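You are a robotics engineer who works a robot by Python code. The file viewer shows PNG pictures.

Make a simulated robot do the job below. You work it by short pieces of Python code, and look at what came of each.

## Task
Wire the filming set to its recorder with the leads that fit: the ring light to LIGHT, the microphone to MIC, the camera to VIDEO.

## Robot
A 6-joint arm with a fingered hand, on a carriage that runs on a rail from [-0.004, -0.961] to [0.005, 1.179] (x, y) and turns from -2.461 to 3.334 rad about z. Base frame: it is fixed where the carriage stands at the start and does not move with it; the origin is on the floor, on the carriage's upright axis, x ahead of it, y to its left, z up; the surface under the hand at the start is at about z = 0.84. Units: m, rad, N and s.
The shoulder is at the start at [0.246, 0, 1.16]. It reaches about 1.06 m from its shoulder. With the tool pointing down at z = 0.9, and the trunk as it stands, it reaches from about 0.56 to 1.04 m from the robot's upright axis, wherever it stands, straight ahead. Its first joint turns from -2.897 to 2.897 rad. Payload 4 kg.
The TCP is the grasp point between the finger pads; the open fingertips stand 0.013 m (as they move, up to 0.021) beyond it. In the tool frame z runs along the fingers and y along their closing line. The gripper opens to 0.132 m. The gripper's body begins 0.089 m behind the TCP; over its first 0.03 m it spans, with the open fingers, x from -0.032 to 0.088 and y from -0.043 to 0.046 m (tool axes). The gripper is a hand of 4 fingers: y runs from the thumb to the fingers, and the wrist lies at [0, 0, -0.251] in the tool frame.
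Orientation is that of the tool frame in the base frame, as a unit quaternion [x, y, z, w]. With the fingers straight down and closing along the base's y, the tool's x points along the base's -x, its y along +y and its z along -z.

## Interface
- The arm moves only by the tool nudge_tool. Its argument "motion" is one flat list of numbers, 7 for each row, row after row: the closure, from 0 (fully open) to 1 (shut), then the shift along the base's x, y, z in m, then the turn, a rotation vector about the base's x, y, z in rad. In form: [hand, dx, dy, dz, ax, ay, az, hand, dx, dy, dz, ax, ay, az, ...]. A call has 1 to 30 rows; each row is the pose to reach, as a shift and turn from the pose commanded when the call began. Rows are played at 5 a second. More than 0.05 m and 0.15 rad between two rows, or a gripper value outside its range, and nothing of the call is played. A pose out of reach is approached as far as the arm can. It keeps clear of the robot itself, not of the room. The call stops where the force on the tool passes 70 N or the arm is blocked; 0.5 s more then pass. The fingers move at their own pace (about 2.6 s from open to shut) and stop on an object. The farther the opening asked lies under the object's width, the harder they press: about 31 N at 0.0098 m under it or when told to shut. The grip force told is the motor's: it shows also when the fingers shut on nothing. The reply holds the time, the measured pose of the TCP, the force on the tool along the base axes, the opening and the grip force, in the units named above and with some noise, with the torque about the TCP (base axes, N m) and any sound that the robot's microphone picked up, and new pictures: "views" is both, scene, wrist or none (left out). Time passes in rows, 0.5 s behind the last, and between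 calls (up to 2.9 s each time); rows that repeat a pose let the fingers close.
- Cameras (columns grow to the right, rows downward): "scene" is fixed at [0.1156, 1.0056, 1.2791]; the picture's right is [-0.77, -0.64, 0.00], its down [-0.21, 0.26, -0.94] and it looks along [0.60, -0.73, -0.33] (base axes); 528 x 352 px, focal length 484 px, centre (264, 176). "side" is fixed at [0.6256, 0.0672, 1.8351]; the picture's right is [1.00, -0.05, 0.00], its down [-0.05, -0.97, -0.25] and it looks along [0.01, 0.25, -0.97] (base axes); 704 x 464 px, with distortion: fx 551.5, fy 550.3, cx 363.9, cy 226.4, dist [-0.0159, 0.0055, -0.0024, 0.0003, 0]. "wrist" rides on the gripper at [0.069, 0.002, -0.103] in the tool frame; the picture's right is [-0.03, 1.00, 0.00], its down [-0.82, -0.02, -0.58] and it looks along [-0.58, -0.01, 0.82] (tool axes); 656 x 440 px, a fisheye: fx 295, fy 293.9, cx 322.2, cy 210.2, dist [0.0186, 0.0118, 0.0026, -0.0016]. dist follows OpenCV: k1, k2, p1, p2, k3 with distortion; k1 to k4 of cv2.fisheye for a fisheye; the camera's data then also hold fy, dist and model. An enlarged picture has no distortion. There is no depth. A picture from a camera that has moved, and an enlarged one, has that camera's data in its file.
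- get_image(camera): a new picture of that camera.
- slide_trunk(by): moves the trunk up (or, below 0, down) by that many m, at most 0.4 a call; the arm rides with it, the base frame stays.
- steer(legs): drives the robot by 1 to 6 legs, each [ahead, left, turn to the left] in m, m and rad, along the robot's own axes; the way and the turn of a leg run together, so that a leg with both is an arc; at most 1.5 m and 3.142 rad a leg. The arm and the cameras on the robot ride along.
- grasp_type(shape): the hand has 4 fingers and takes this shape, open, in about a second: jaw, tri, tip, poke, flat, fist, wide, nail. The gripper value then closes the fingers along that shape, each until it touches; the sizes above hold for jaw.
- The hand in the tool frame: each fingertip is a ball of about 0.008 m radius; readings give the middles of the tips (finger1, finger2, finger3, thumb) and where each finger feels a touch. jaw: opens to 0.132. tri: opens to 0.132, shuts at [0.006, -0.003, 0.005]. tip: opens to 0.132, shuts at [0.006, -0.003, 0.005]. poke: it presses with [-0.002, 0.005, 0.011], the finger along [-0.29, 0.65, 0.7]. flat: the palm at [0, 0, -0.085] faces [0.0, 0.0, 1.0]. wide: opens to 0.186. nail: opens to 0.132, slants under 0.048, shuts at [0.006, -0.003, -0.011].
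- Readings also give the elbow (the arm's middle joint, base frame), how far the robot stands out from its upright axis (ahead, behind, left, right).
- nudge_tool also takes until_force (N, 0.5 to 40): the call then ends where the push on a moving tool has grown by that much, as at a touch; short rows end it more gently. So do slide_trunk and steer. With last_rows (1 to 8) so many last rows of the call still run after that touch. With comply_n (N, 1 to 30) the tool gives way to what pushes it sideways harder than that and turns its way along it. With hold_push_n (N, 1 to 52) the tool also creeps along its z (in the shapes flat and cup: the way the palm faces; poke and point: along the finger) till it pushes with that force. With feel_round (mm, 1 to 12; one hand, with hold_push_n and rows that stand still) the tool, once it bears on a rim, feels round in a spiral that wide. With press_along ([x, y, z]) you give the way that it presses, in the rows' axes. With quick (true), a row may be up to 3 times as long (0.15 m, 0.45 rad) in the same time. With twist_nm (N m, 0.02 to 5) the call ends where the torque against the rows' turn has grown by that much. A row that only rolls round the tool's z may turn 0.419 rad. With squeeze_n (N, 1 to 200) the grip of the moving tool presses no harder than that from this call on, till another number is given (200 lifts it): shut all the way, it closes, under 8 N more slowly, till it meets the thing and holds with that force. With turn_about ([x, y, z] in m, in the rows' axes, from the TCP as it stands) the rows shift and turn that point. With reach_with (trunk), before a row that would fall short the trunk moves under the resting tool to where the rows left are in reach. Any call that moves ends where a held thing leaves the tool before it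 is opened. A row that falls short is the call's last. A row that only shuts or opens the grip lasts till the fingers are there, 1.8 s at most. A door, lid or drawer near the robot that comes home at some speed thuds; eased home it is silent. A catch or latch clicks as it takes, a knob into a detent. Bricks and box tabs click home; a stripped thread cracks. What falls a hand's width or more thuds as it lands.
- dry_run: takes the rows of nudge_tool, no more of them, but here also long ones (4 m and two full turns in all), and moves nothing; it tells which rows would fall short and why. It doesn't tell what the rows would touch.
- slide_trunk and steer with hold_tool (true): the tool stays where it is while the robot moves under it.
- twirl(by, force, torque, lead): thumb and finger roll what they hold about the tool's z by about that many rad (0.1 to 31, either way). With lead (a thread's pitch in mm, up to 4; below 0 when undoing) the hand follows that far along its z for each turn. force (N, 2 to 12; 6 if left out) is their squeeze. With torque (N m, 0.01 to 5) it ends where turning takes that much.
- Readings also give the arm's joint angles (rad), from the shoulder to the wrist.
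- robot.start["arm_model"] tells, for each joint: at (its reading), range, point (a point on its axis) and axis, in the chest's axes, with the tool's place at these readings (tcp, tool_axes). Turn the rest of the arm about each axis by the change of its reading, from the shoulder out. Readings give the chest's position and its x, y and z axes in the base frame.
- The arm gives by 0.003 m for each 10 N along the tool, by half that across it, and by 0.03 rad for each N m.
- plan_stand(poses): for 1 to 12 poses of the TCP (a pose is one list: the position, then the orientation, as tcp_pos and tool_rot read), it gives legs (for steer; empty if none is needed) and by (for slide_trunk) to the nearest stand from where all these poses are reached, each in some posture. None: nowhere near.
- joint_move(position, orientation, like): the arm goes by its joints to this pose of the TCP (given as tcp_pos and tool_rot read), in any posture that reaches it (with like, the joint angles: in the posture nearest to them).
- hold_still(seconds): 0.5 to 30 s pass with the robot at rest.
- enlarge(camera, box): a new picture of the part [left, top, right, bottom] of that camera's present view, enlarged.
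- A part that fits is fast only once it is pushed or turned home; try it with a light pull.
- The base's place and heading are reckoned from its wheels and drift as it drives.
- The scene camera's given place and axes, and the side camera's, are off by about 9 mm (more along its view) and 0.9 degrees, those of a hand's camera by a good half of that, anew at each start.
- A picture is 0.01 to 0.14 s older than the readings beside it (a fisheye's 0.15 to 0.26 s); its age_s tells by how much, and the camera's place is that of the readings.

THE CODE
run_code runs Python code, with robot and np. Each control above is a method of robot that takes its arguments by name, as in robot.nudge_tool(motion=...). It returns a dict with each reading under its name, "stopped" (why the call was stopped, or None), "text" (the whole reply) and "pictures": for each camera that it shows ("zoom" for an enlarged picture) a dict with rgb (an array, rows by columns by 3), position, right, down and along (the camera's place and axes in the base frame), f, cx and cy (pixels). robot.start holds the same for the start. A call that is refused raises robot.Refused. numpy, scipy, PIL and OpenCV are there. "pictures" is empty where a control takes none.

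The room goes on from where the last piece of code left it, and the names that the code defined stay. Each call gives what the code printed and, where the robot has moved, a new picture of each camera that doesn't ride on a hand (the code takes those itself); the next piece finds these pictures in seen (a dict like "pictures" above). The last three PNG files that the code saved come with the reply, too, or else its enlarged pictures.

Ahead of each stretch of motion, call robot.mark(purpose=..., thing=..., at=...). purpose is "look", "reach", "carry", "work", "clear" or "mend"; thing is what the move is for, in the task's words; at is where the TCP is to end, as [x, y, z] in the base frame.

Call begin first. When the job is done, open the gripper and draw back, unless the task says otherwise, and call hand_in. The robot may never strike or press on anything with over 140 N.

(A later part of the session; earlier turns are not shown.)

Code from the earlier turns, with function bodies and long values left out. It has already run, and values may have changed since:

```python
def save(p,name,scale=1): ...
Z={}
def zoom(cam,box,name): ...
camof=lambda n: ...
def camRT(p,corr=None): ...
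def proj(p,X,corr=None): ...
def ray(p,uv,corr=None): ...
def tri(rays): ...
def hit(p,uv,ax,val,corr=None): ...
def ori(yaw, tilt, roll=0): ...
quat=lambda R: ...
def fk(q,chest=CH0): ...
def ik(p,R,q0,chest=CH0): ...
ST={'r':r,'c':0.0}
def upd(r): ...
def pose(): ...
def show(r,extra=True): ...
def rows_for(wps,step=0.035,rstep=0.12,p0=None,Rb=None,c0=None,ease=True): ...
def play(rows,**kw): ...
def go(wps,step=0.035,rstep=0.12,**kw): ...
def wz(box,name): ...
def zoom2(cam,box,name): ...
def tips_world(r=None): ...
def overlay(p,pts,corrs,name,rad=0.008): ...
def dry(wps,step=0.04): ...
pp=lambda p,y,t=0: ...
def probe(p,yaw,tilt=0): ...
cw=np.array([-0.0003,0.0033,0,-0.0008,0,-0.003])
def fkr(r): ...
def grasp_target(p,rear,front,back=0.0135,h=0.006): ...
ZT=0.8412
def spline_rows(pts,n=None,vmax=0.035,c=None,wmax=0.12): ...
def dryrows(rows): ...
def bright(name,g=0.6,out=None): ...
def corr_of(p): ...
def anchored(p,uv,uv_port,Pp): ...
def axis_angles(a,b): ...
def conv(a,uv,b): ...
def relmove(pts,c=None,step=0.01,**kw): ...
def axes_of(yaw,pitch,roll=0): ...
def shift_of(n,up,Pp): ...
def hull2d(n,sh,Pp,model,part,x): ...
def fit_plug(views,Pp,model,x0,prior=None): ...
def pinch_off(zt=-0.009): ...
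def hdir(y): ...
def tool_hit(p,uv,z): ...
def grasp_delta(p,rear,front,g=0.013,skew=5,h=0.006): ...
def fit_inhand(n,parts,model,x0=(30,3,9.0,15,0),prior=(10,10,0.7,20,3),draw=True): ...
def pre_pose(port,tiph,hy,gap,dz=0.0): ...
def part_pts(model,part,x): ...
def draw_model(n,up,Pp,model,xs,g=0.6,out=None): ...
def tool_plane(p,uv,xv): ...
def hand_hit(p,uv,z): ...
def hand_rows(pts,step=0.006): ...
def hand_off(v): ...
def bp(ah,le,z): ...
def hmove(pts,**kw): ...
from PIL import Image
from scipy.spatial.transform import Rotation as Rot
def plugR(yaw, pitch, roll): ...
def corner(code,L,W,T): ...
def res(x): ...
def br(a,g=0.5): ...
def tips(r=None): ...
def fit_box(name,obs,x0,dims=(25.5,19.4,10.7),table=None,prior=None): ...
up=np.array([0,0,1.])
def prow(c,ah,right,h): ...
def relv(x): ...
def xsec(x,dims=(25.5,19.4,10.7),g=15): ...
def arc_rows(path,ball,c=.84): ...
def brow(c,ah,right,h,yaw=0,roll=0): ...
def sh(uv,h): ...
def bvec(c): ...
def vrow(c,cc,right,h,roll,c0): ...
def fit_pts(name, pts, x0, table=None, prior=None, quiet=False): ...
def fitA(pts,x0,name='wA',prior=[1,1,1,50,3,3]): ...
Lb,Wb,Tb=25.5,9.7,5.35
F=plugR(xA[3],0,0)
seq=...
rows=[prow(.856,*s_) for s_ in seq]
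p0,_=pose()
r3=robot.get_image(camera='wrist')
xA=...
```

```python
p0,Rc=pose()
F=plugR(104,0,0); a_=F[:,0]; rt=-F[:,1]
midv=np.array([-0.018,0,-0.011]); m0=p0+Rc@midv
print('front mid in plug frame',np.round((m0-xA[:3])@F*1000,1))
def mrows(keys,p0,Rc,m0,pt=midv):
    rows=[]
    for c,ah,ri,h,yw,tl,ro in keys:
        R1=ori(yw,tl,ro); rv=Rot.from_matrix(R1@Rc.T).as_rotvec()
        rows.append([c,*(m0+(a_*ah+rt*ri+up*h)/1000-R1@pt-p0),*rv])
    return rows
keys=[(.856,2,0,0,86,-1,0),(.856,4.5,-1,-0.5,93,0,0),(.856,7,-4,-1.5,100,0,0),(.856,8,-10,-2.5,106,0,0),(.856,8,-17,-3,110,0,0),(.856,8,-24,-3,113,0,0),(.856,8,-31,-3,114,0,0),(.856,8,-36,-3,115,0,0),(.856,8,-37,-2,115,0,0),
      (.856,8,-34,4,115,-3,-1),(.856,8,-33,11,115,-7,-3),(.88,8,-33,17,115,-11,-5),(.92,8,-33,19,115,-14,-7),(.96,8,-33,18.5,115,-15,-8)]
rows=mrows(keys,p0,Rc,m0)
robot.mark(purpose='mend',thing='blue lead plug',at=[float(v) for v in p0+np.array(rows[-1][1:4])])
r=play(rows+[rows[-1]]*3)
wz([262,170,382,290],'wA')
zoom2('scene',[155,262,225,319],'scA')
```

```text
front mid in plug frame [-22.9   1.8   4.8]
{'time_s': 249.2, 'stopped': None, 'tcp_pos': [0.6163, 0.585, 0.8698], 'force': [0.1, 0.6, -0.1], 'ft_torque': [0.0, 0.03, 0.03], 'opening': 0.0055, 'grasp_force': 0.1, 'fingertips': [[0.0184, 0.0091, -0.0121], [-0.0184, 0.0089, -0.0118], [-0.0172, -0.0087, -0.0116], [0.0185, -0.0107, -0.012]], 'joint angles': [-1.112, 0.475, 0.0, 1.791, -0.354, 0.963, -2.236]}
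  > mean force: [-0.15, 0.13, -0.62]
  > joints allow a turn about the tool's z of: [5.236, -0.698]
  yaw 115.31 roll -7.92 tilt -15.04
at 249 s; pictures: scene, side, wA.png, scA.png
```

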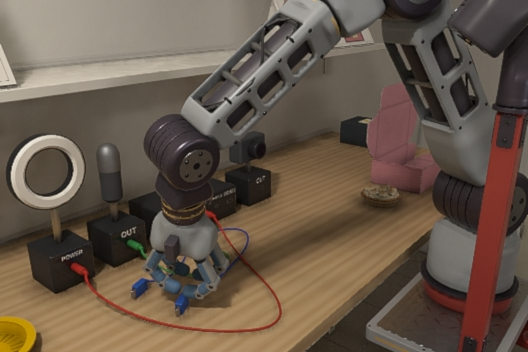

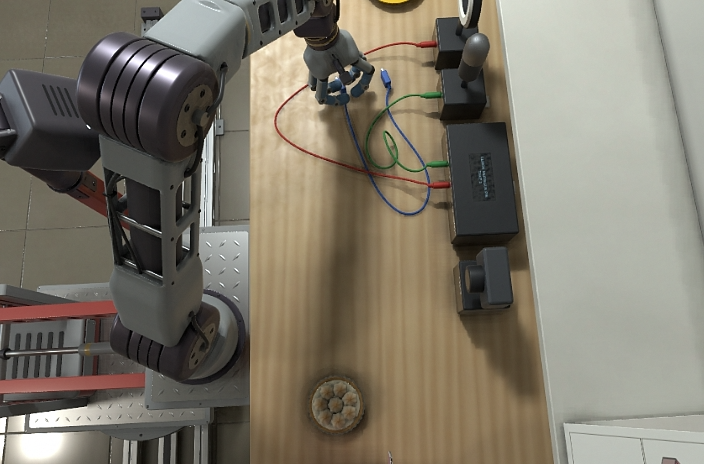

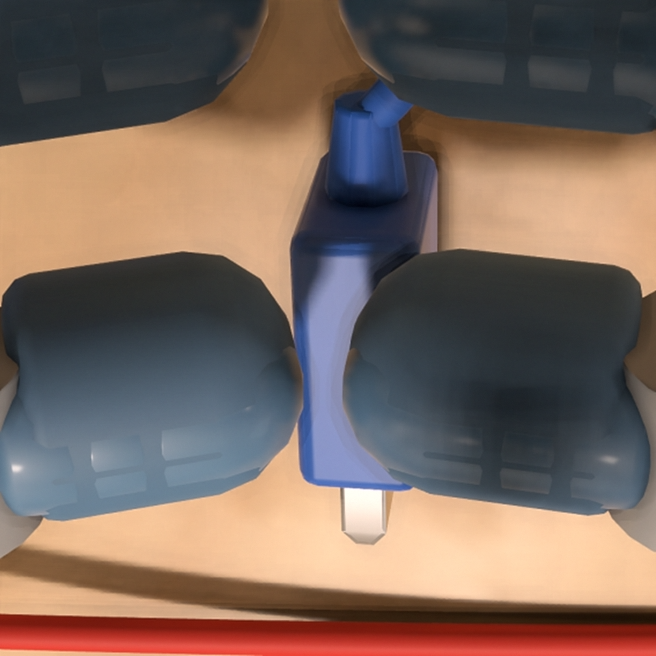

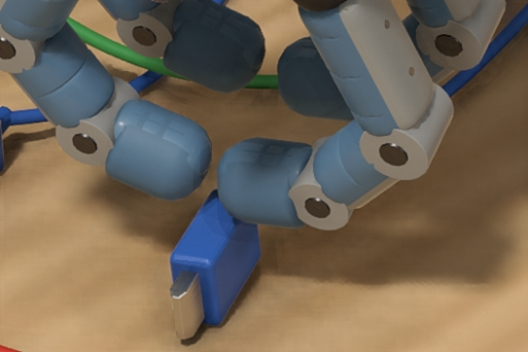

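```python
xA=fit_box('wA',{'RTR':(289,243),'RTL':(419,247),'FTR':(300,486),'FTL':(414,491),'RBL':(436,151)},[0.605,0.615,0.8518,115,0,0],table=ZT,prior=[1,1,1,50,2,2])
xsec(xA)
def midoff(x,name='wA',uv=(323,388)):
    T4=tips(); mid=(T4[1]+T4[2])/2; p=Z[name]
    d=np.linalg.norm(mid-p['position']); o,v=ray(p,uv,cw); m=np.array(o)+np.array(v)/np.linalg.norm(v)*d
    off=(m-x[:3])@plugR(x[3],0,0)*1000; print('front mid by picture (ahead,left,up)',np.round(off,1)); return off
off=midoff(xA)
```

```text
fit [  0.5993   0.6194   0.8519 114.3573  -6.0496   0.1758] res [ 1.8 -0.5 -2.   0.5  0.8 -2.   0.3 -0.6 -0.7  2.4  2.2 -0.   0.   0.  -0.  -3.   0.1]
BR right 5.3 h 2.7
BL right -5.4 h 2.7
TL right -5.3 h 22.0
TR right 5.4 h 21.9
left ball right -7.3 h 33.9 back 17.6
right ball right 10.1 h 36.5 back 18.6
front mid by picture (ahead,left,up) [-16.8  -0.9  24.9]
at 249 s; pictures: none, as the robot has not moved
```

```python
zoom2('scene',[140,205,290,325],'scW')
r3=robot.get_image(camera='wrist'); Image.fromarray(r3['pictures']['wrist']['rgb']).resize((1312,880),Image.LANCZOS).save('wrist_now.png')
zoom2('side',[300,55,440,225],'sdB')
```

```text
at 249 s; pictures: scW.png, wrist_now.png, sdB.png
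```

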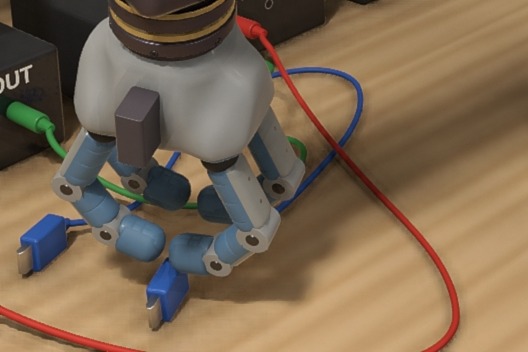

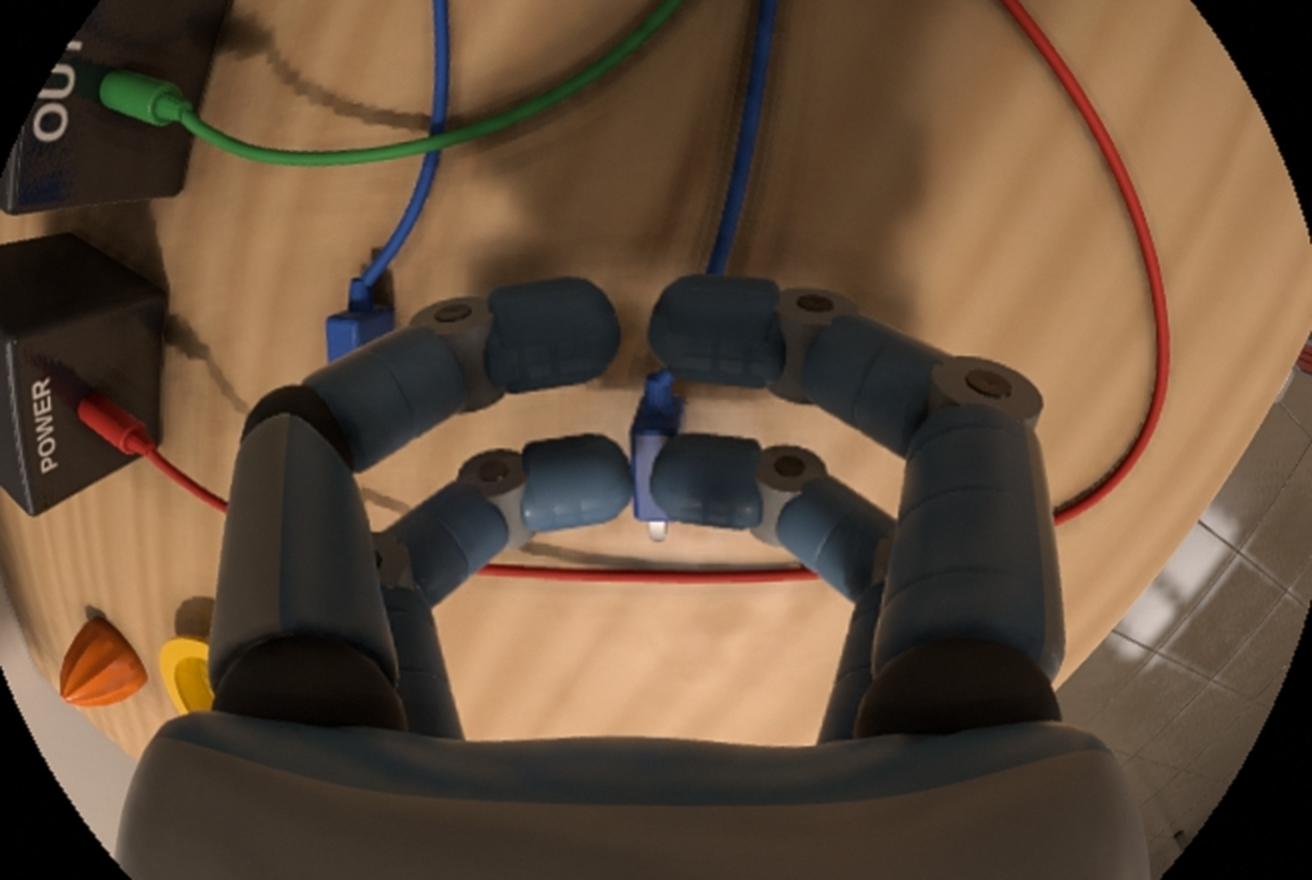

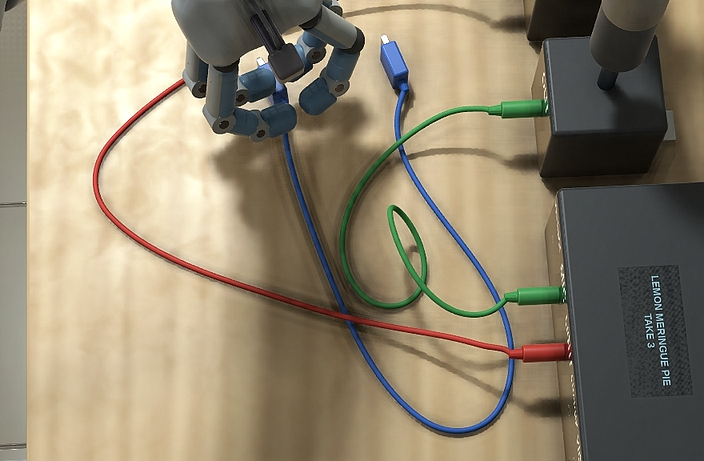

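```python
F=plugR(114.4,0,0); a_=F[:,0]; rt=-F[:,1]
ah=2.5; x0_=-3.0
path=[(0,0)]*6+[(1.8,-0.1),(3.8,-0.3),(6,-0.6),(8,-1),(10,-1.4),(12,-1.7),(14,-2),(16,-2.4),(17.6,-3),(19,-3.8),(20.3,-4.6),(21.2,-5.5),(21.5,-6.4),(21.2,-7.0)]
rows=[prow(.96,ah,x0_+x,h-1) for x,h in path]
p0,_=pose(); robot.mark(purpose='work',thing='blue lead plug',at=[float(v) for v in p0+np.array(prow(0,ah,18.2,-15)[1:4])])
r=play(rows+[rows[-1]]*3,hold_push_n=3.5,press_along=[0,0,-1])
wz([262,170,382,290],'wA')
zoom2('scene',[150,262,220,319],'scA')
```

```text
{'time_s': 254.0, 'stopped': None, 'tcp_pos': [0.632, 0.5944, 0.8649], 'force': [-0.6, 0.9, 3.2], 'ft_torque': [0.06, 0.07, -0.03], 'opening': 0.0054, 'grasp_force': 0.1, 'fingertips': [[0.0183, 0.0092, -0.0108], [-0.0174, 0.0102, -0.0107], [-0.0179, -0.0093, -0.0108], [0.0183, -0.0111, -0.0107]], 'joint angles': [-1.093, 0.511, 0.0, 1.742, -0.351, 0.969, -2.258]}
  > mean force: [-0.48, 0.52, 3.27]
  > touch: [-, [-0.0218, 0.0146, -0.0048], -, -]
  > joints allow a turn about the tool's z of: [5.236, -0.698]
  yaw 115.04 roll -8.03 tilt -14.70
at 254 s; pictures: scene, side, wA.png, scA.png
```

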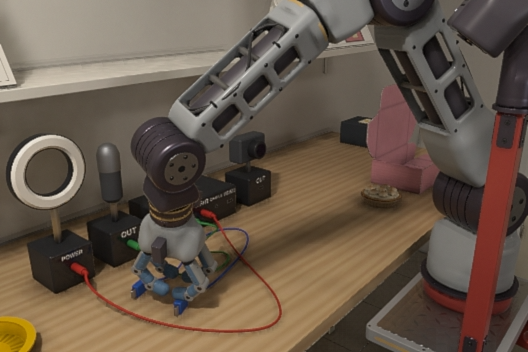

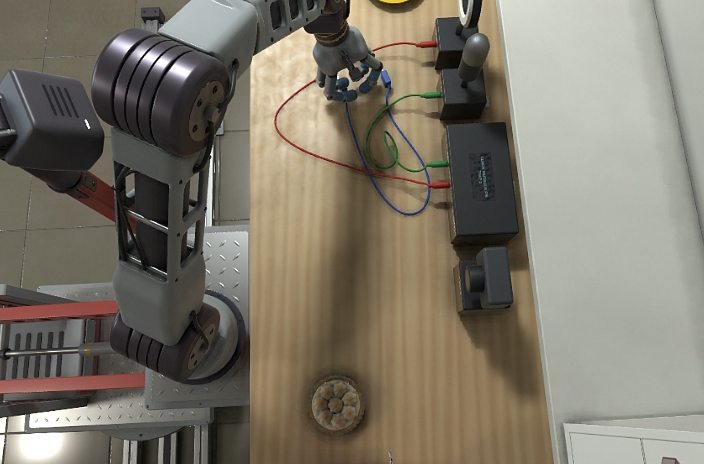

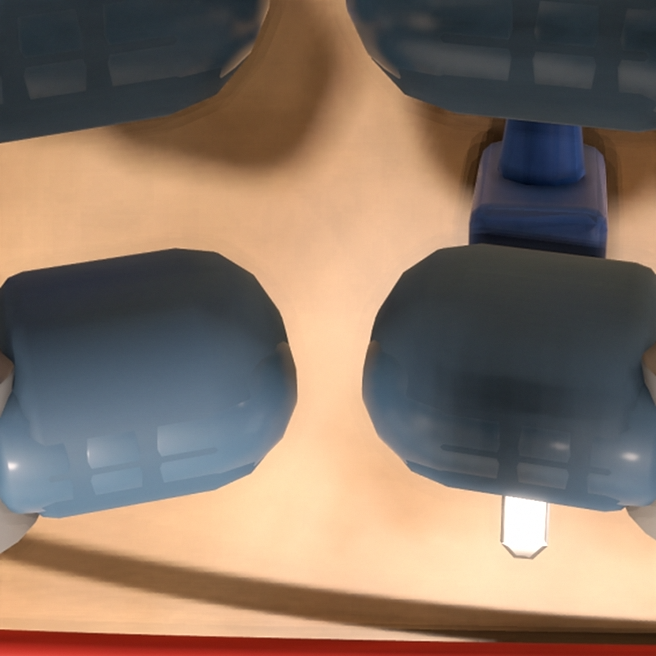

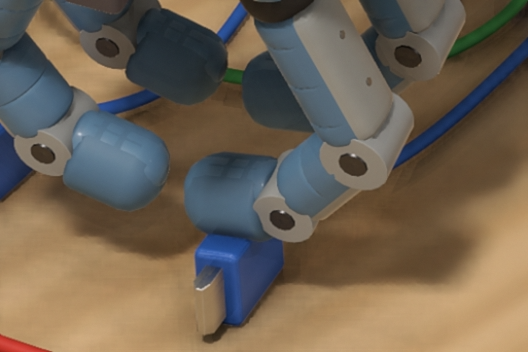

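```python
p0,_=pose()
seq=[(0,-1,2.5),(0,-7,3),(0,-14,3),(0,-19.5,2.5),(0,-21.5,1),(0,-21.7,-1),(0,-21.7,-2.5),(0,-21.7,-4)]
rows=[prow(.96,*s_) for s_ in seq]
robot.mark(purpose='mend',thing='blue lead plug',at=[float(v) for v in p0+np.array(rows[-1][1:4])])
r=play(rows[:5])
r=play([prow(.96,0,-0.2,-z) for z in (1.5,3,4,5,6,7)],until_force=3)
wz([262,170,382,290],'wA')
zoom2('scene',[150,262,220,319],'scA')
```

```text
{'time_s': 255.3, 'stopped': None, 'tcp_pos': [0.6119, 0.5863, 0.8656], 'force': [-1.5, 0.1, 0.1], 'ft_torque': [0.05, -0.03, 0.01], 'opening': 0.0053, 'grasp_force': 0.0, 'fingertips': [[0.0183, 0.0092, -0.0108], [-0.0176, 0.0107, -0.0108], [-0.0179, -0.0093, -0.0108], [0.0183, -0.0111, -0.0107]], 'joint angles': [-1.119, 0.478, 0.0, 1.799, -0.356, 0.955, -2.225]}
  > joints allow a turn about the tool's z of: [5.236, -0.698]
  yaw 115.12 roll -7.79 tilt -15.00
{'time_s': 256.6, 'stopped': "stopped in row 4: the force on the tool changed by as much as was asked; the commanded pose now lies on the row's line, as far along as the tool got", 'tcp_pos': [0.6127, 0.587, 0.8639], 'force': [-0.9, -0.1, 0.9], 'ft_torque': [0.02, 0.0, 0.0], 'opening': 0.0053, 'grasp_force': 0.1, 'fingertips': [[0.0183, 0.0092, -0.0108], [-0.0176, 0.0107, -0.0108], [-0.0179, -0.0093, -0.0108], [0.0183, -0.0111, -0.0107]], 'joint angles': [-1.121, 0.482, 0.0, 1.801, -0.356, 0.949, -2.222]}
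  > touch: [-, -, [-0.023, -0.0038, -0.0035], -]
  > joints allow a turn about the tool's z of: [5.236, -0.698]
  > stopped in row 4: the force on the tool changed by as much as was asked; the commanded pose now lies on the row's line, as far along as the tool got
  yaw 115.14 roll -7.98 tilt -14.88
at 257 s; pictures: scene, side, wA.png, scA.png
```

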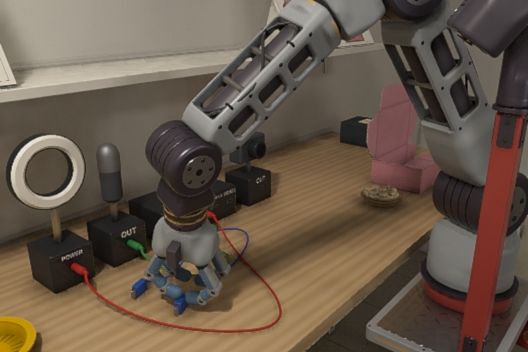

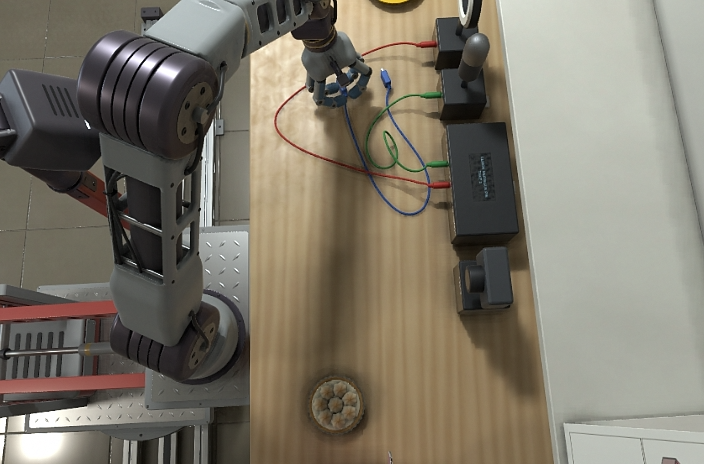

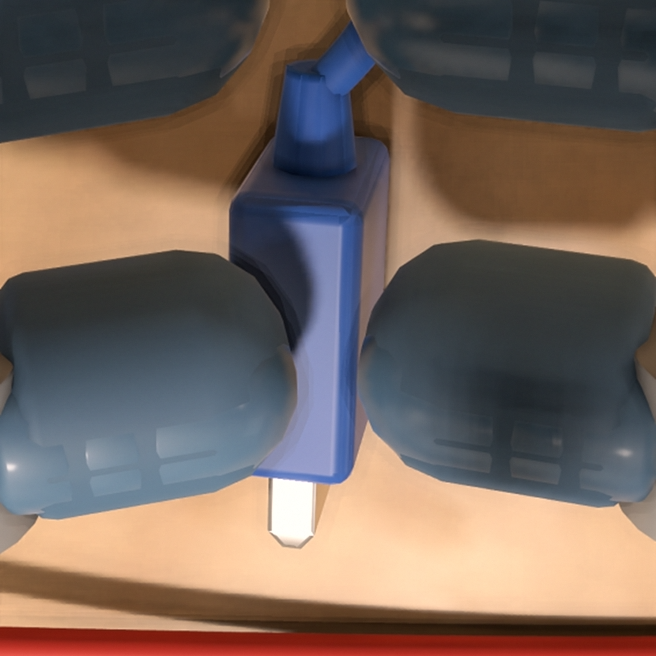

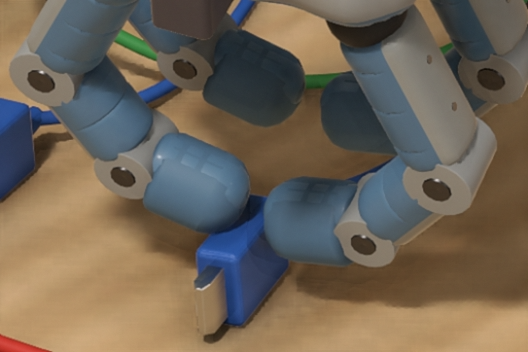

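```python
p0,Rc=pose(); bR=np.array([-0.018,-0.0075,-0.004]); m0=p0+Rc@bR
keys=[(.96,0,0,-0.5,115,-15,-9),(.96,0,0,-0.8,115,-15,-10),(.96,0,0,-0.9,115,-15,-11),(.96,0,0,-0.9,115,-15,-11)]+[(.96,0,x,h-0.9,115,-15,-11) for x,h in [(1.5,0),(3.2,-0.1),(5,-0.3),(7,-0.6),(9,-0.9),(11,-1.2),(12.5,-1.4)]]
rows=mrows(keys,p0,Rc,m0,bR)
robot.mark(purpose='work',thing='blue lead plug',at=[float(v) for v in p0+np.array(rows[-1][1:4])])
r=play(rows+[rows[-1]]*2,hold_push_n=3.5,press_along=[0,0,-1])
wz([262,170,382,290],'wA')
zoom2('scene',[150,262,220,319],'scA')
```

```text
{'time_s': 259.6, 'stopped': None, 'tcp_pos': [0.6243, 0.5918, 0.861], 'force': [0.8, 0.3, 3.1], 'ft_torque': [0.03, 0.0, -0.03], 'opening': 0.0059, 'grasp_force': 0.2, 'fingertips': [[0.0183, 0.0092, -0.0108], [-0.0185, 0.0109, -0.011], [-0.0181, -0.0119, -0.011], [0.0183, -0.0111, -0.0107]], 'joint angles': [-1.121, 0.489, 0.0, 1.805, -0.412, 0.913, -2.168]}
  > mean force: [0.73, 0.06, 1.86]
  > touch: [-, [-0.0229, 0.0047, -0.0027], [-0.0231, -0.0063, -0.003], -]
  > joints allow a turn about the tool's z of: [5.061, -0.698]
  yaw 114.95 roll -11.00 tilt -15.06
at 260 s; pictures: scene, side, wA.png, scA.png
```

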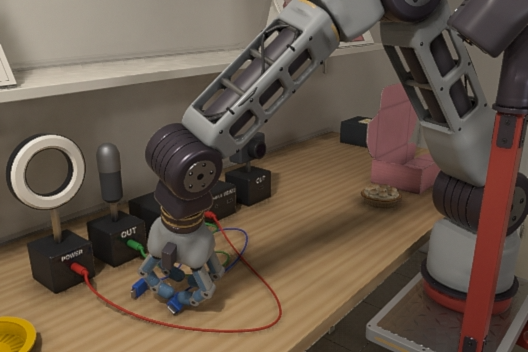

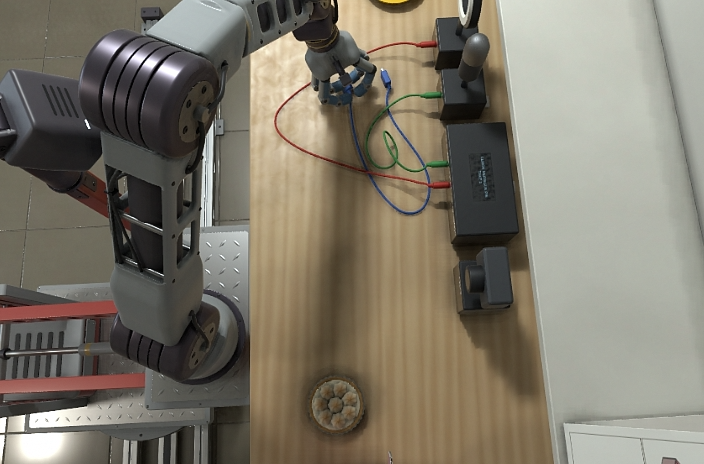

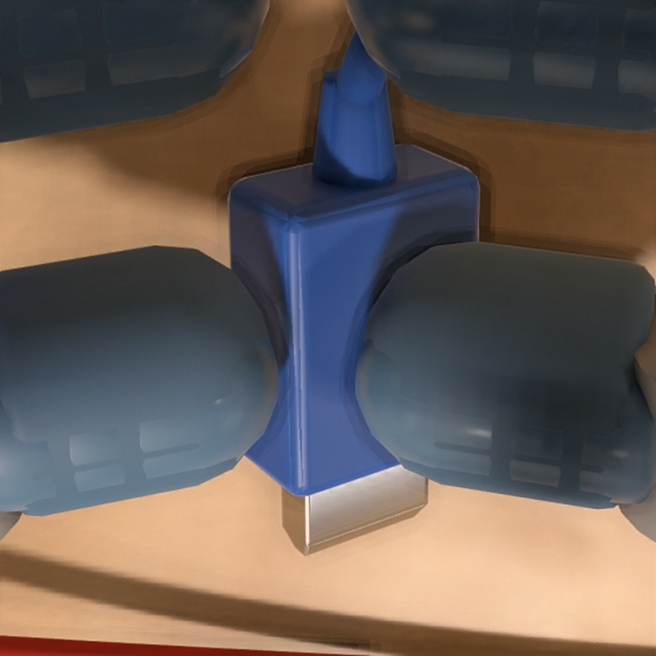

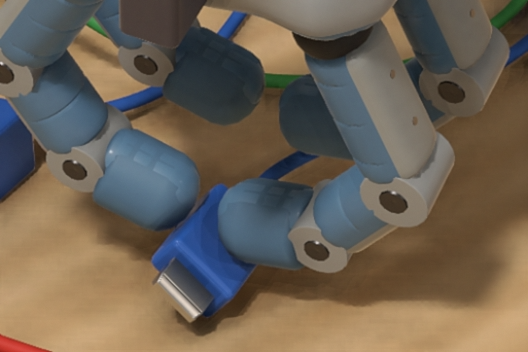

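```python
xA=fit_box('wA',{'RTR':(228,181),'RTL':(290,217),'RBL':(481,175),'RBR':(412,142),'FTL':(299,500),'FTR':(242,457)},[0.61,0.625,0.8518,115,0,46],table=ZT)
xsec(xA); off=midoff(xA,uv=(317,385))
F=plugR(xA[3],0,0); a_=F[:,0]; rt=-F[:,1]
p0,Rc=pose(); bM=np.array([-0.018,0,-0.005]); m0=p0+Rc@bM
path=[(1.4,-0.3,-11),(2.8,-0.7,-11),(4.2,-1.3,-10.5),(5.4,-2.0,-10),(6.4,-2.9,-9),(7,-3.8,-8),(7.1,-4.7,-7),(6.8,-5.4,-6)]
rows=mrows([(.96,0,x,h,115,-15,ro) for x,h,ro in path],p0,Rc,m0,bM)
robot.mark(purpose='work',thing='blue lead plug',at=[float(v) for v in p0+np.array(rows[-1][1:4])])
r=play(rows+[rows[-1]]*3,hold_push_n=3.5,press_along=[0,0,-1])
wz([262,170,382,290],'wA')
zoom2('scene',[150,262,220,319],'scA')
```

```text
fit [  0.6082   0.6225   0.8535 115.8152   2.1443  46.5182] res [-0.7  1.9 -0.1 -0.7  0.6 -0.8 -0.2  2.6  1.1 -0.7 -0.6 -2.4  1.6]
BR right -3.4 h 1.2
BL right -10.7 h 8.9
TL right 3.4 h 22.3
TR right 10.7 h 14.5
left ball right -8.9 h 23.4 back 13.8
right ball right 13.5 h 27.9 back 14.5
front mid by picture (ahead,left,up) [-12.8  -0.8  13.6]
{'time_s': 262.0, 'stopped': None, 'tcp_pos': [0.6294, 0.5959, 0.8556], 'force': [-0.5, 0.2, 3.5], 'ft_torque': [0.03, 0.05, -0.01], 'opening': 0.0051, 'grasp_force': 0.1, 'fingertips': [[0.0183, 0.0092, -0.0108], [-0.0176, 0.0098, -0.0104], [-0.0182, -0.0095, -0.0113], [0.0183, -0.0111, -0.0107]], 'joint angles': [-1.091, 0.532, 0.0, 1.731, -0.328, 0.983, -2.276]}
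  > mean force: [0.1, -0.33, 3.43]
  > touch: [-, [-0.0234, 0.0118, -0.0038], -, -]
  > joints allow a turn about the tool's z of: [5.236, -0.698]
  yaw 114.85 roll -5.99 tilt -14.89
at 262 s; pictures: scene, side, wA.png, scA.png
```

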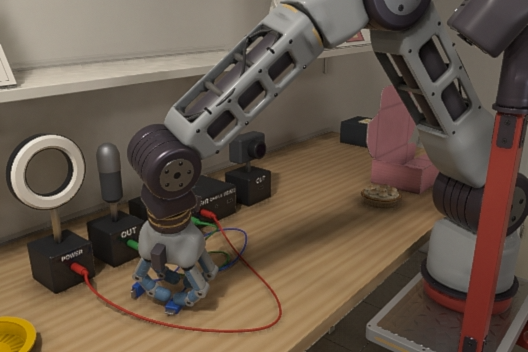

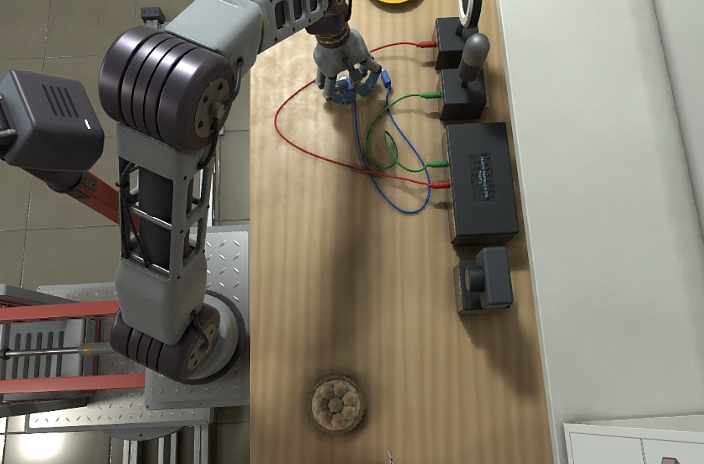

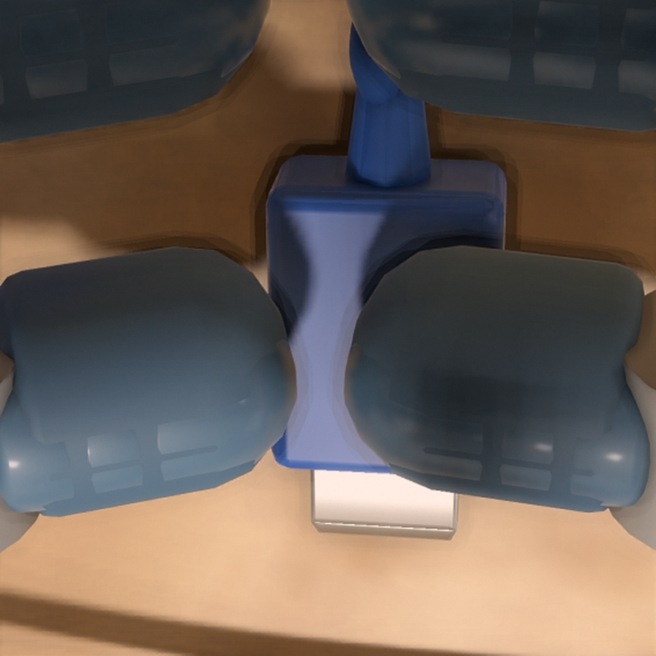

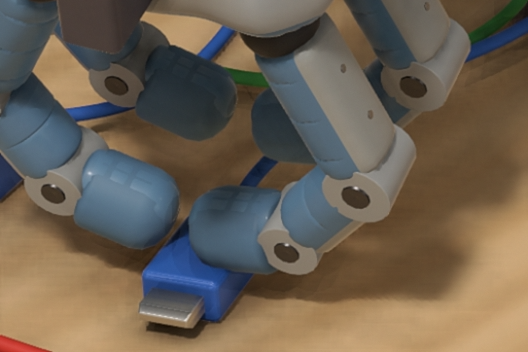

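```python
xA=fitA([((-Lb,-Wb,-Tb),(287,154)),((-Lb,Wb,-Tb),(503,163)),((-Lb,-Wb,Tb),(268,194)),((-Lb,Wb,Tb),(507,202)),((0,-Wb,Tb),(274,467)),((9,6.5,0),(456,538)),((9,-6.5,0),(314,530))],[0.615,0.625,0.8466,115,0,0])
off=midoff(xA,uv=(321,388))
F=plugR(xA[3],0,0); a_=F[:,0]; rt=-F[:,1]
p0,Rc=pose(); bC=np.array([-0.018,0,-0.011]); m0=p0+Rc@bC
ri=off[1]; ah=-14.0-off[0]; print(ri,ah)
keys=[(.96,ah*f,ri*f,-1.0*f,115+(xA[3]-115)*f,-15,-6*(1-f)) for f in (0.2,0.45,0.7,0.9,1)]
rows=mrows(keys,p0,Rc,m0,bC)
robot.mark(purpose='work',thing='blue lead plug',at=[float(v) for v in p0+np.array(rows[-1][1:4])])
r=play(rows+[rows[-1]]*2,hold_push_n=3.5,press_along=[0,0,-1])
wz([262,170,382,290],'wA')
zoom2('scene',[150,262,220,319],'scA')
```

```text
fit [  0.6127   0.6238   0.848  113.7347   1.9434  -0.9243] res [ 0.1  2.   0.1  0.9  1.7 -0.2 -1.5 -0.3 -0.2 -0.2 -0.8 -1.4  0.8 -1.1  2.7 -0.  -0.   0.  -0.   0.6 -0.3]
tips in plug frame (ahead,left,up)
[[-47.4   4.8  21.7]
 [-12.8   5.1  12.1]
 [-11.6 -14.   14.8]
 [-47.  -15.4  23.8]]
front mid by picture (ahead,left,up) [-12.1  -4.4  13.2]
-4.409275342663922 -1.8755006629979594
{'time_s': 263.6, 'stopped': None, 'tcp_pos': [0.6248, 0.5919, 0.8541], 'force': [-0.5, 0.0, 2.8], 'ft_torque': [0.05, 0.08, -0.02], 'opening': 0.0059, 'grasp_force': 0.1, 'fingertips': [[0.0183, 0.0092, -0.0108], [-0.0177, 0.0108, -0.0113], [-0.0186, -0.0112, -0.011], [0.0183, -0.0111, -0.0107]], 'joint angles': [-1.066, 0.565, 0.0, 1.67, -0.237, 1.079, -2.365]}
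  > mean force: [0.48, 0.13, 3.34]
  > touch: [-, [-0.0235, 0.0064, -0.0033], -, -]
  > joints allow a turn about the tool's z of: [5.236, -0.524]
  yaw 113.85 roll 0.13 tilt -15.17
at 264 s; pictures: scene, side, wA.png, scA.png
```

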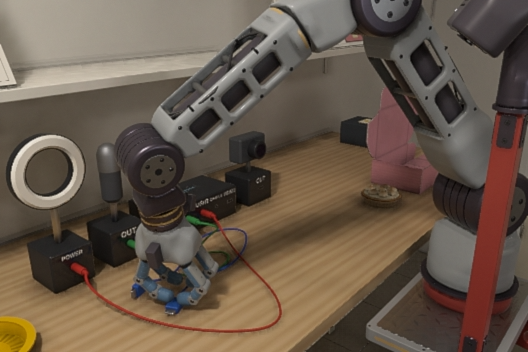

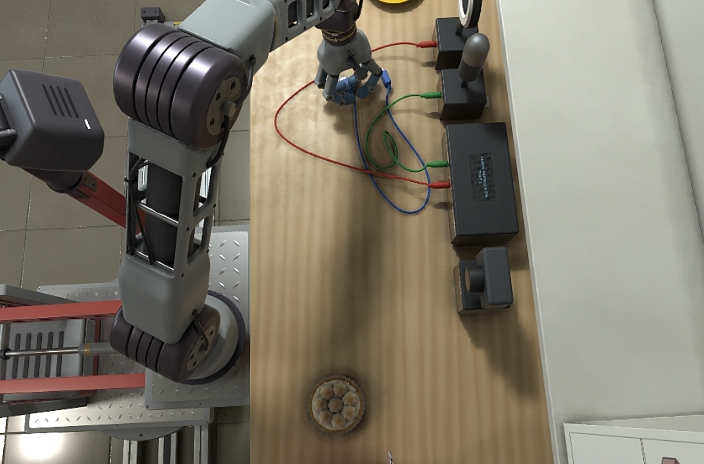

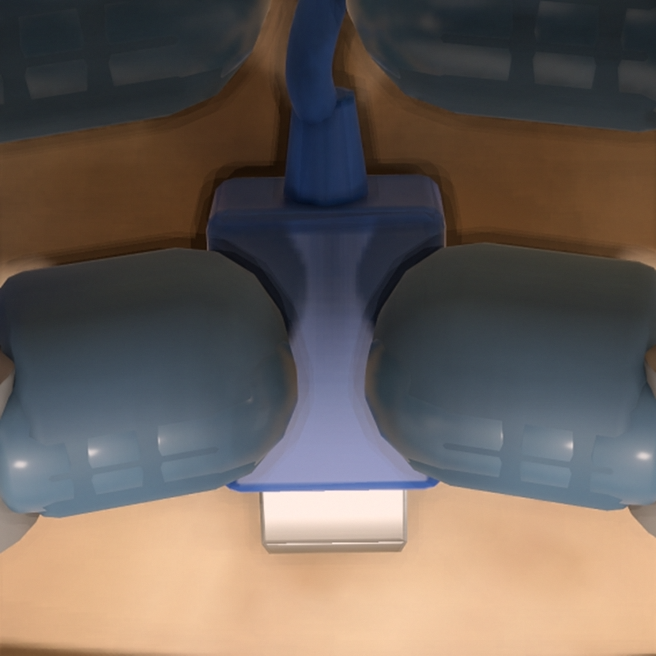

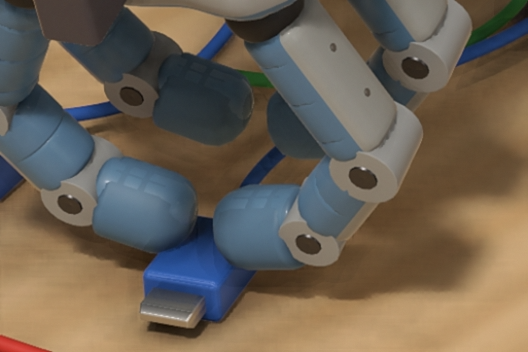

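```python
p0,Rc=pose(); m0=p0+Rc@bC
keys=[(.96,0,0,-0.5,114,-15,0.8),(.93,0,0,-0.7,114,-15,1),(.93,0,0,-0.8,114,-15,1),(.904,0,0,-1.2,114,-15,1),(.904,0,0,-1.5,114,-15,1),(.904,0,0,-1.8,114,-15,1),(.879,0,0,-2.4,114,-15,1),(.879,0,0,-2.8,114,-15,1)]
rows=mrows(keys,p0,Rc,m0,bC)
robot.mark(purpose='reach',thing='blue lead plug',at=[float(v) for v in p0+np.array(rows[-1][1:4])])
r=play(rows+[rows[-1]]*3,hold_push_n=5,press_along=[0,0,-1],squeeze_n=4)
wz([262,170,382,290],'wA')
zoom2('scene',[150,262,220,319],'scA')
```

```text
{'time_s': 266.4, 'stopped': None, 'tcp_pos': [0.6252, 0.5923, 0.8494], 'force': [-0.2, -0.5, 2.0], 'ft_torque': [0.0, -0.04, 0.01], 'opening': 0.0169, 'grasp_force': 0.1, 'fingertips': [[0.0177, 0.0164, -0.0103], [-0.0183, 0.0162, -0.0111], [-0.0184, -0.0159, -0.0116], [0.0181, -0.0162, -0.0111]], 'joint angles': [-1.063, 0.576, 0.0, 1.67, -0.23, 1.073, -2.372]}
  > mean force: [0.09, -0.19, 0.23]
  > joints allow a turn about the tool's z of: [5.236, -0.524]
  yaw 113.86 roll 0.77 tilt -15.04
at 267 s; pictures: scene, side, wA.png, scA.png
```

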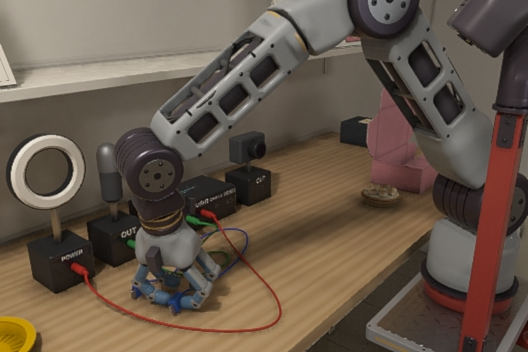

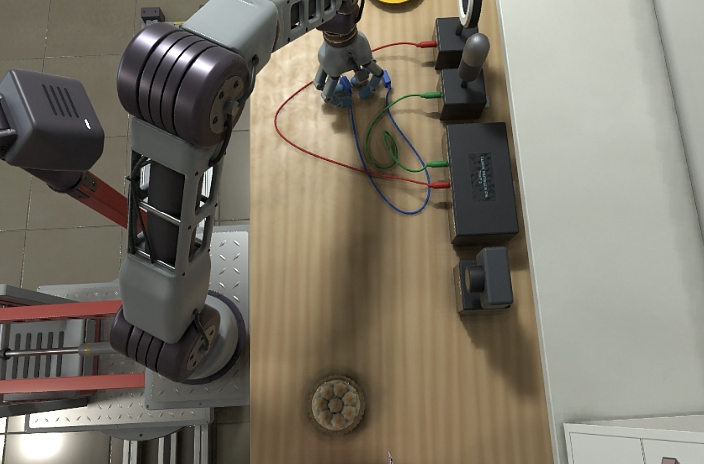

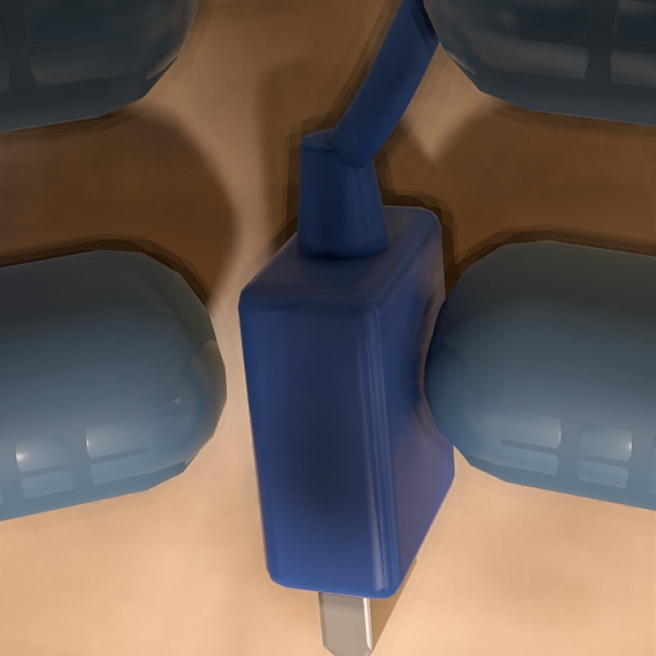

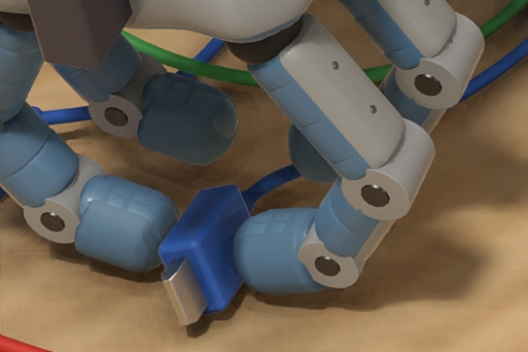

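```python
xA=fit_box('wA',{'RTR':(238,291),'RTL':(372,303),'RBL':(440,209),'FTL':(394,599),'FTR':(269,584),'FBL':(455,478)},[0.61,0.625,0.8518,115,0,20],table=ZT)
xsec(xA); off=midoff(xA,uv=(326,385))
F=plugR(xA[3],0,0); a_=F[:,0]; rt=-F[:,1]; th=np.radians(xA[5])
def tipv(c,side): return np.array([-0.018,side*(0.0054+0.066*(1-c)),-0.0086])   # rounded end of a front tip; side +1 = left
def trows(keys,side,c0):
    p0,Rc=pose(); m0=p0+Rc@tipv(c0,side); rows=[]
    for c,cc_,ah,ri,h,yw,tl,ro in keys:
        R1=ori(yw,tl,ro); rv=Rot.from_matrix(R1@Rc.T).as_rotvec()
        rows.append([c,*(m0+(a_*ah+rt*ri+up*h)/1000-R1@tipv(cc_,side)-p0),*rv])
    return rows
ah=-13.5-off[0]; yw=float(xA[3]); print(ah,yw,np.degrees(th))
```

```text
fit [  0.6094   0.6229   0.8527 117.1418   0.5668  18.8493] res [-0.2  1.   0.2 -0.9  0.1  1.1  0.2 -0.3 -0.4 -0.7  0.2 -0.2  0.7]
BR right 1.9 h 0.4
BL right -8.2 h 3.9
TL right -1.9 h 22.3
TR right 8.2 h 18.8
left ball right -13.4 h 14.4 back 13.0
right ball right 18.7 h 14.4 back 14.6
front mid by picture (ahead,left,up) [-14.8  -2.3   2. ]
1.2509549715393238 117.14179081876415 18.84925954484311
at 267 s; pictures: none, as the robot has not moved
```

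```python
c0=.875
keys=[(.879,c0,0.3,1.0,3,115,-15,-2),(.879,c0,0.7,2.2,6.5,116,-15,-6),(.879,c0,1.2,3.4,9.8,117,-15,-9.5),(.96,.895,1.2,4.0,11.3,117,-15,-11),(.96,.925,1.2,4.0,11.3,117,-15,-11),(.96,.95,1.2,4.0,11.3,117,-15,-11),(.96,.96,1.2,4.0,11.3,117,-15,-11)]
rows=trows(keys,1,c0)
p0,_=pose(); robot.mark(purpose='mend',thing='blue lead plug',at=[float(v) for v in p0+np.array(rows[-1][1:4])])
r=play(rows,squeeze_n=8)
r=play([prow(.96,0,-0.15*z,-z) for z in (1,2,3,4,5)],until_force=2.5)
wz([262,170,382,290],'wA')
zoom2('scene',[150,262,220,319],'scA')
```

```text
{'time_s': 268.4, 'stopped': None, 'tcp_pos': [0.6238, 0.5939, 0.8606], 'force': [0.7, 1.1, 2.9], 'ft_torque': [0.05, 0.02, -0.02], 'opening': 0.0055, 'grasp_force': 0.0, 'fingertips': [[0.018, 0.0107, -0.0107], [-0.0184, 0.01, -0.0107], [-0.0177, -0.0113, -0.0121], [0.018, -0.0099, -0.0114]], 'joint angles': [-1.119, 0.482, 0.0, 1.81, -0.412, 0.902, -2.211]}
  > touch: [-, [-0.0231, 0.0035, -0.0029], [-0.0228, -0.0054, -0.0045], -]
  > joints allow a turn about the tool's z of: [5.061, -0.698]
  yaw 117.43 roll -10.94 tilt -14.85
{'time_s': 269.4, 'stopped': "stopped in row 3: the force on the tool changed by as much as was asked; the commanded pose now lies on the row's line, as far along as the tool got", 'tcp_pos': [0.6234, 0.5928, 0.8625], 'force': [-0.2, 1.0, 2.1], 'ft_torque': [0.07, 0.01, -0.05], 'opening': 0.0048, 'grasp_force': 0.1, 'fingertips': [[0.0171, 0.0104, -0.011], [-0.0178, 0.0111, -0.0106], [-0.018, -0.0112, -0.0097], [0.018, -0.0099, -0.0114]], 'joint angles': [-1.119, 0.48, 0.0, 1.808, -0.41, 0.902, -2.211]}
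  > touch: [-, -, [-0.0239, -0.0049, -0.0033], -]
  > joints allow a turn about the tool's z of: [5.236, -0.698]
  > stopped in row 3: the force on the tool changed by as much as was asked; the commanded pose now lies on the row's line, as far along as the tool got
  yaw 117.43 roll -10.94 tilt -14.85
at 269 s; pictures: scene, side, wA.png, scA.png
```

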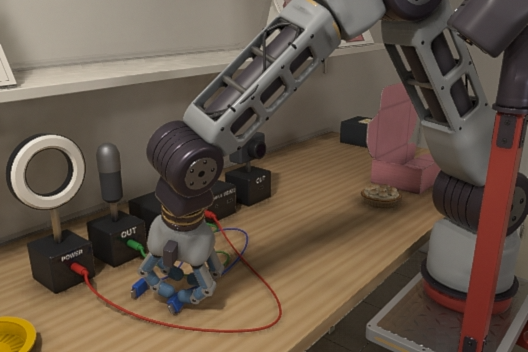

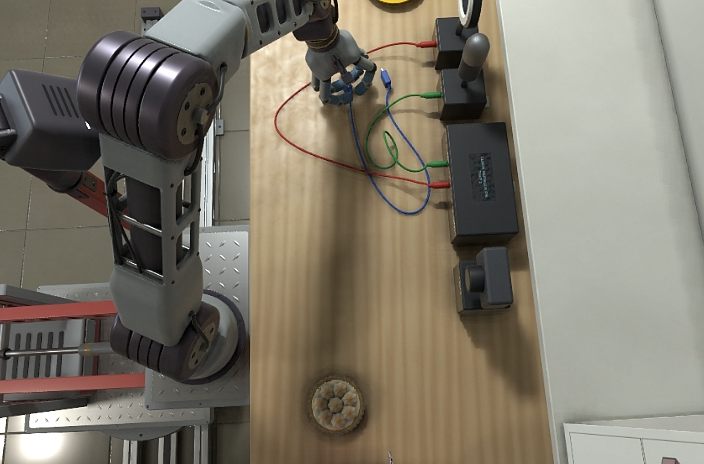

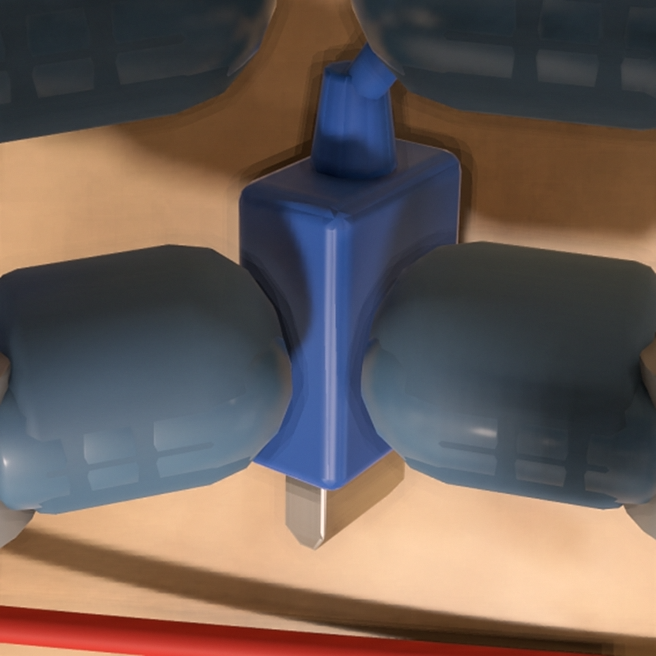

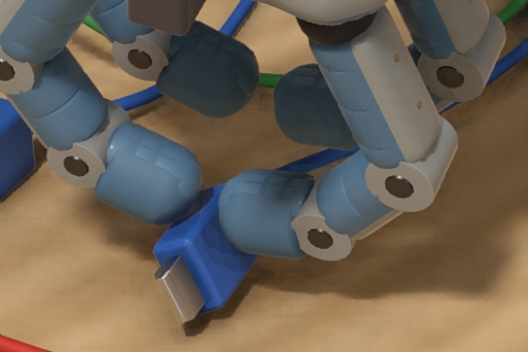

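```python
xA=fit_box('wA',{'RTR':(238,188),'RTL':(335,214),'RBL':(461,152),'FTL':(334,491),'FTR':(252,461)},[0.61,0.625,0.8518,117,0,30],table=ZT)
off=midoff(xA,uv=(327,385))
F=plugR(xA[3],0,0); a_=F[:,0]; rt=-F[:,1]
p0,Rc=pose(); m0=p0+Rc@bM
path=[(0,-0.6,-11),(0,-0.9,-11),(0,-0.9,-11),(1.4,-1.1,-11),(2.9,-1.4,-11),(4.4,-1.7,-11),(5.8,-2,-11),(7.2,-2.4,-11),(8.5,-3,-10.5),(9.6,-3.7,-10),(10.4,-4.6,-9),(10.6,-5.5,-8),(10.3,-6.4,-7),(9.5,-7.1,-6)]
rows=mrows([(.96,0,x,h,117,-15,ro) for x,h,ro in path],p0,Rc,m0,bM)
robot.mark(purpose='work',thing='blue lead plug',at=[float(v) for v in p0+np.array(rows[-1][1:4])])
r=play(rows+[rows[-1]]*3,hold_push_n=3.5,press_along=[0,0,-1])
wz([262,170,382,290],'wA')
zoom2('scene',[150,262,220,319],'scA')
```

```text
fit [  0.6084   0.6228   0.8529 117.5805   1.5294  26.1326] res [-1.7  1.1 -0.4 -0.8  1.3  1.6  3.4 -0.1 -2.6 -1.8 -0. ]
front mid by picture (ahead,left,up) [-12.5   0.5  15.1]
{'time_s': 273.2, 'stopped': None, 'tcp_pos': [0.6331, 0.5968, 0.8552], 'force': [1.5, 0.1, 3.7], 'ft_torque': [0.07, 0.06, -0.03], 'opening': 0.0049, 'grasp_force': 0.0, 'fingertips': [[0.0171, 0.0104, -0.011], [-0.0181, 0.0098, -0.0105], [-0.0181, -0.0113, -0.0111], [0.018, -0.0099, -0.0114]], 'joint angles': [-1.089, 0.534, 0.0, 1.728, -0.333, 0.977, -2.304]}
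  > mean force: [1.15, 0.63, 3.68]
  > touch: [-, [-0.0232, 0.0077, -0.0038], [-0.0234, -0.0055, -0.0026], -]
  > joints allow a turn about the tool's z of: [5.236, -0.698]
  yaw 116.49 roll -6.16 tilt -15.15
at 274 s; pictures: scene, side, wA.png, scA.png
```

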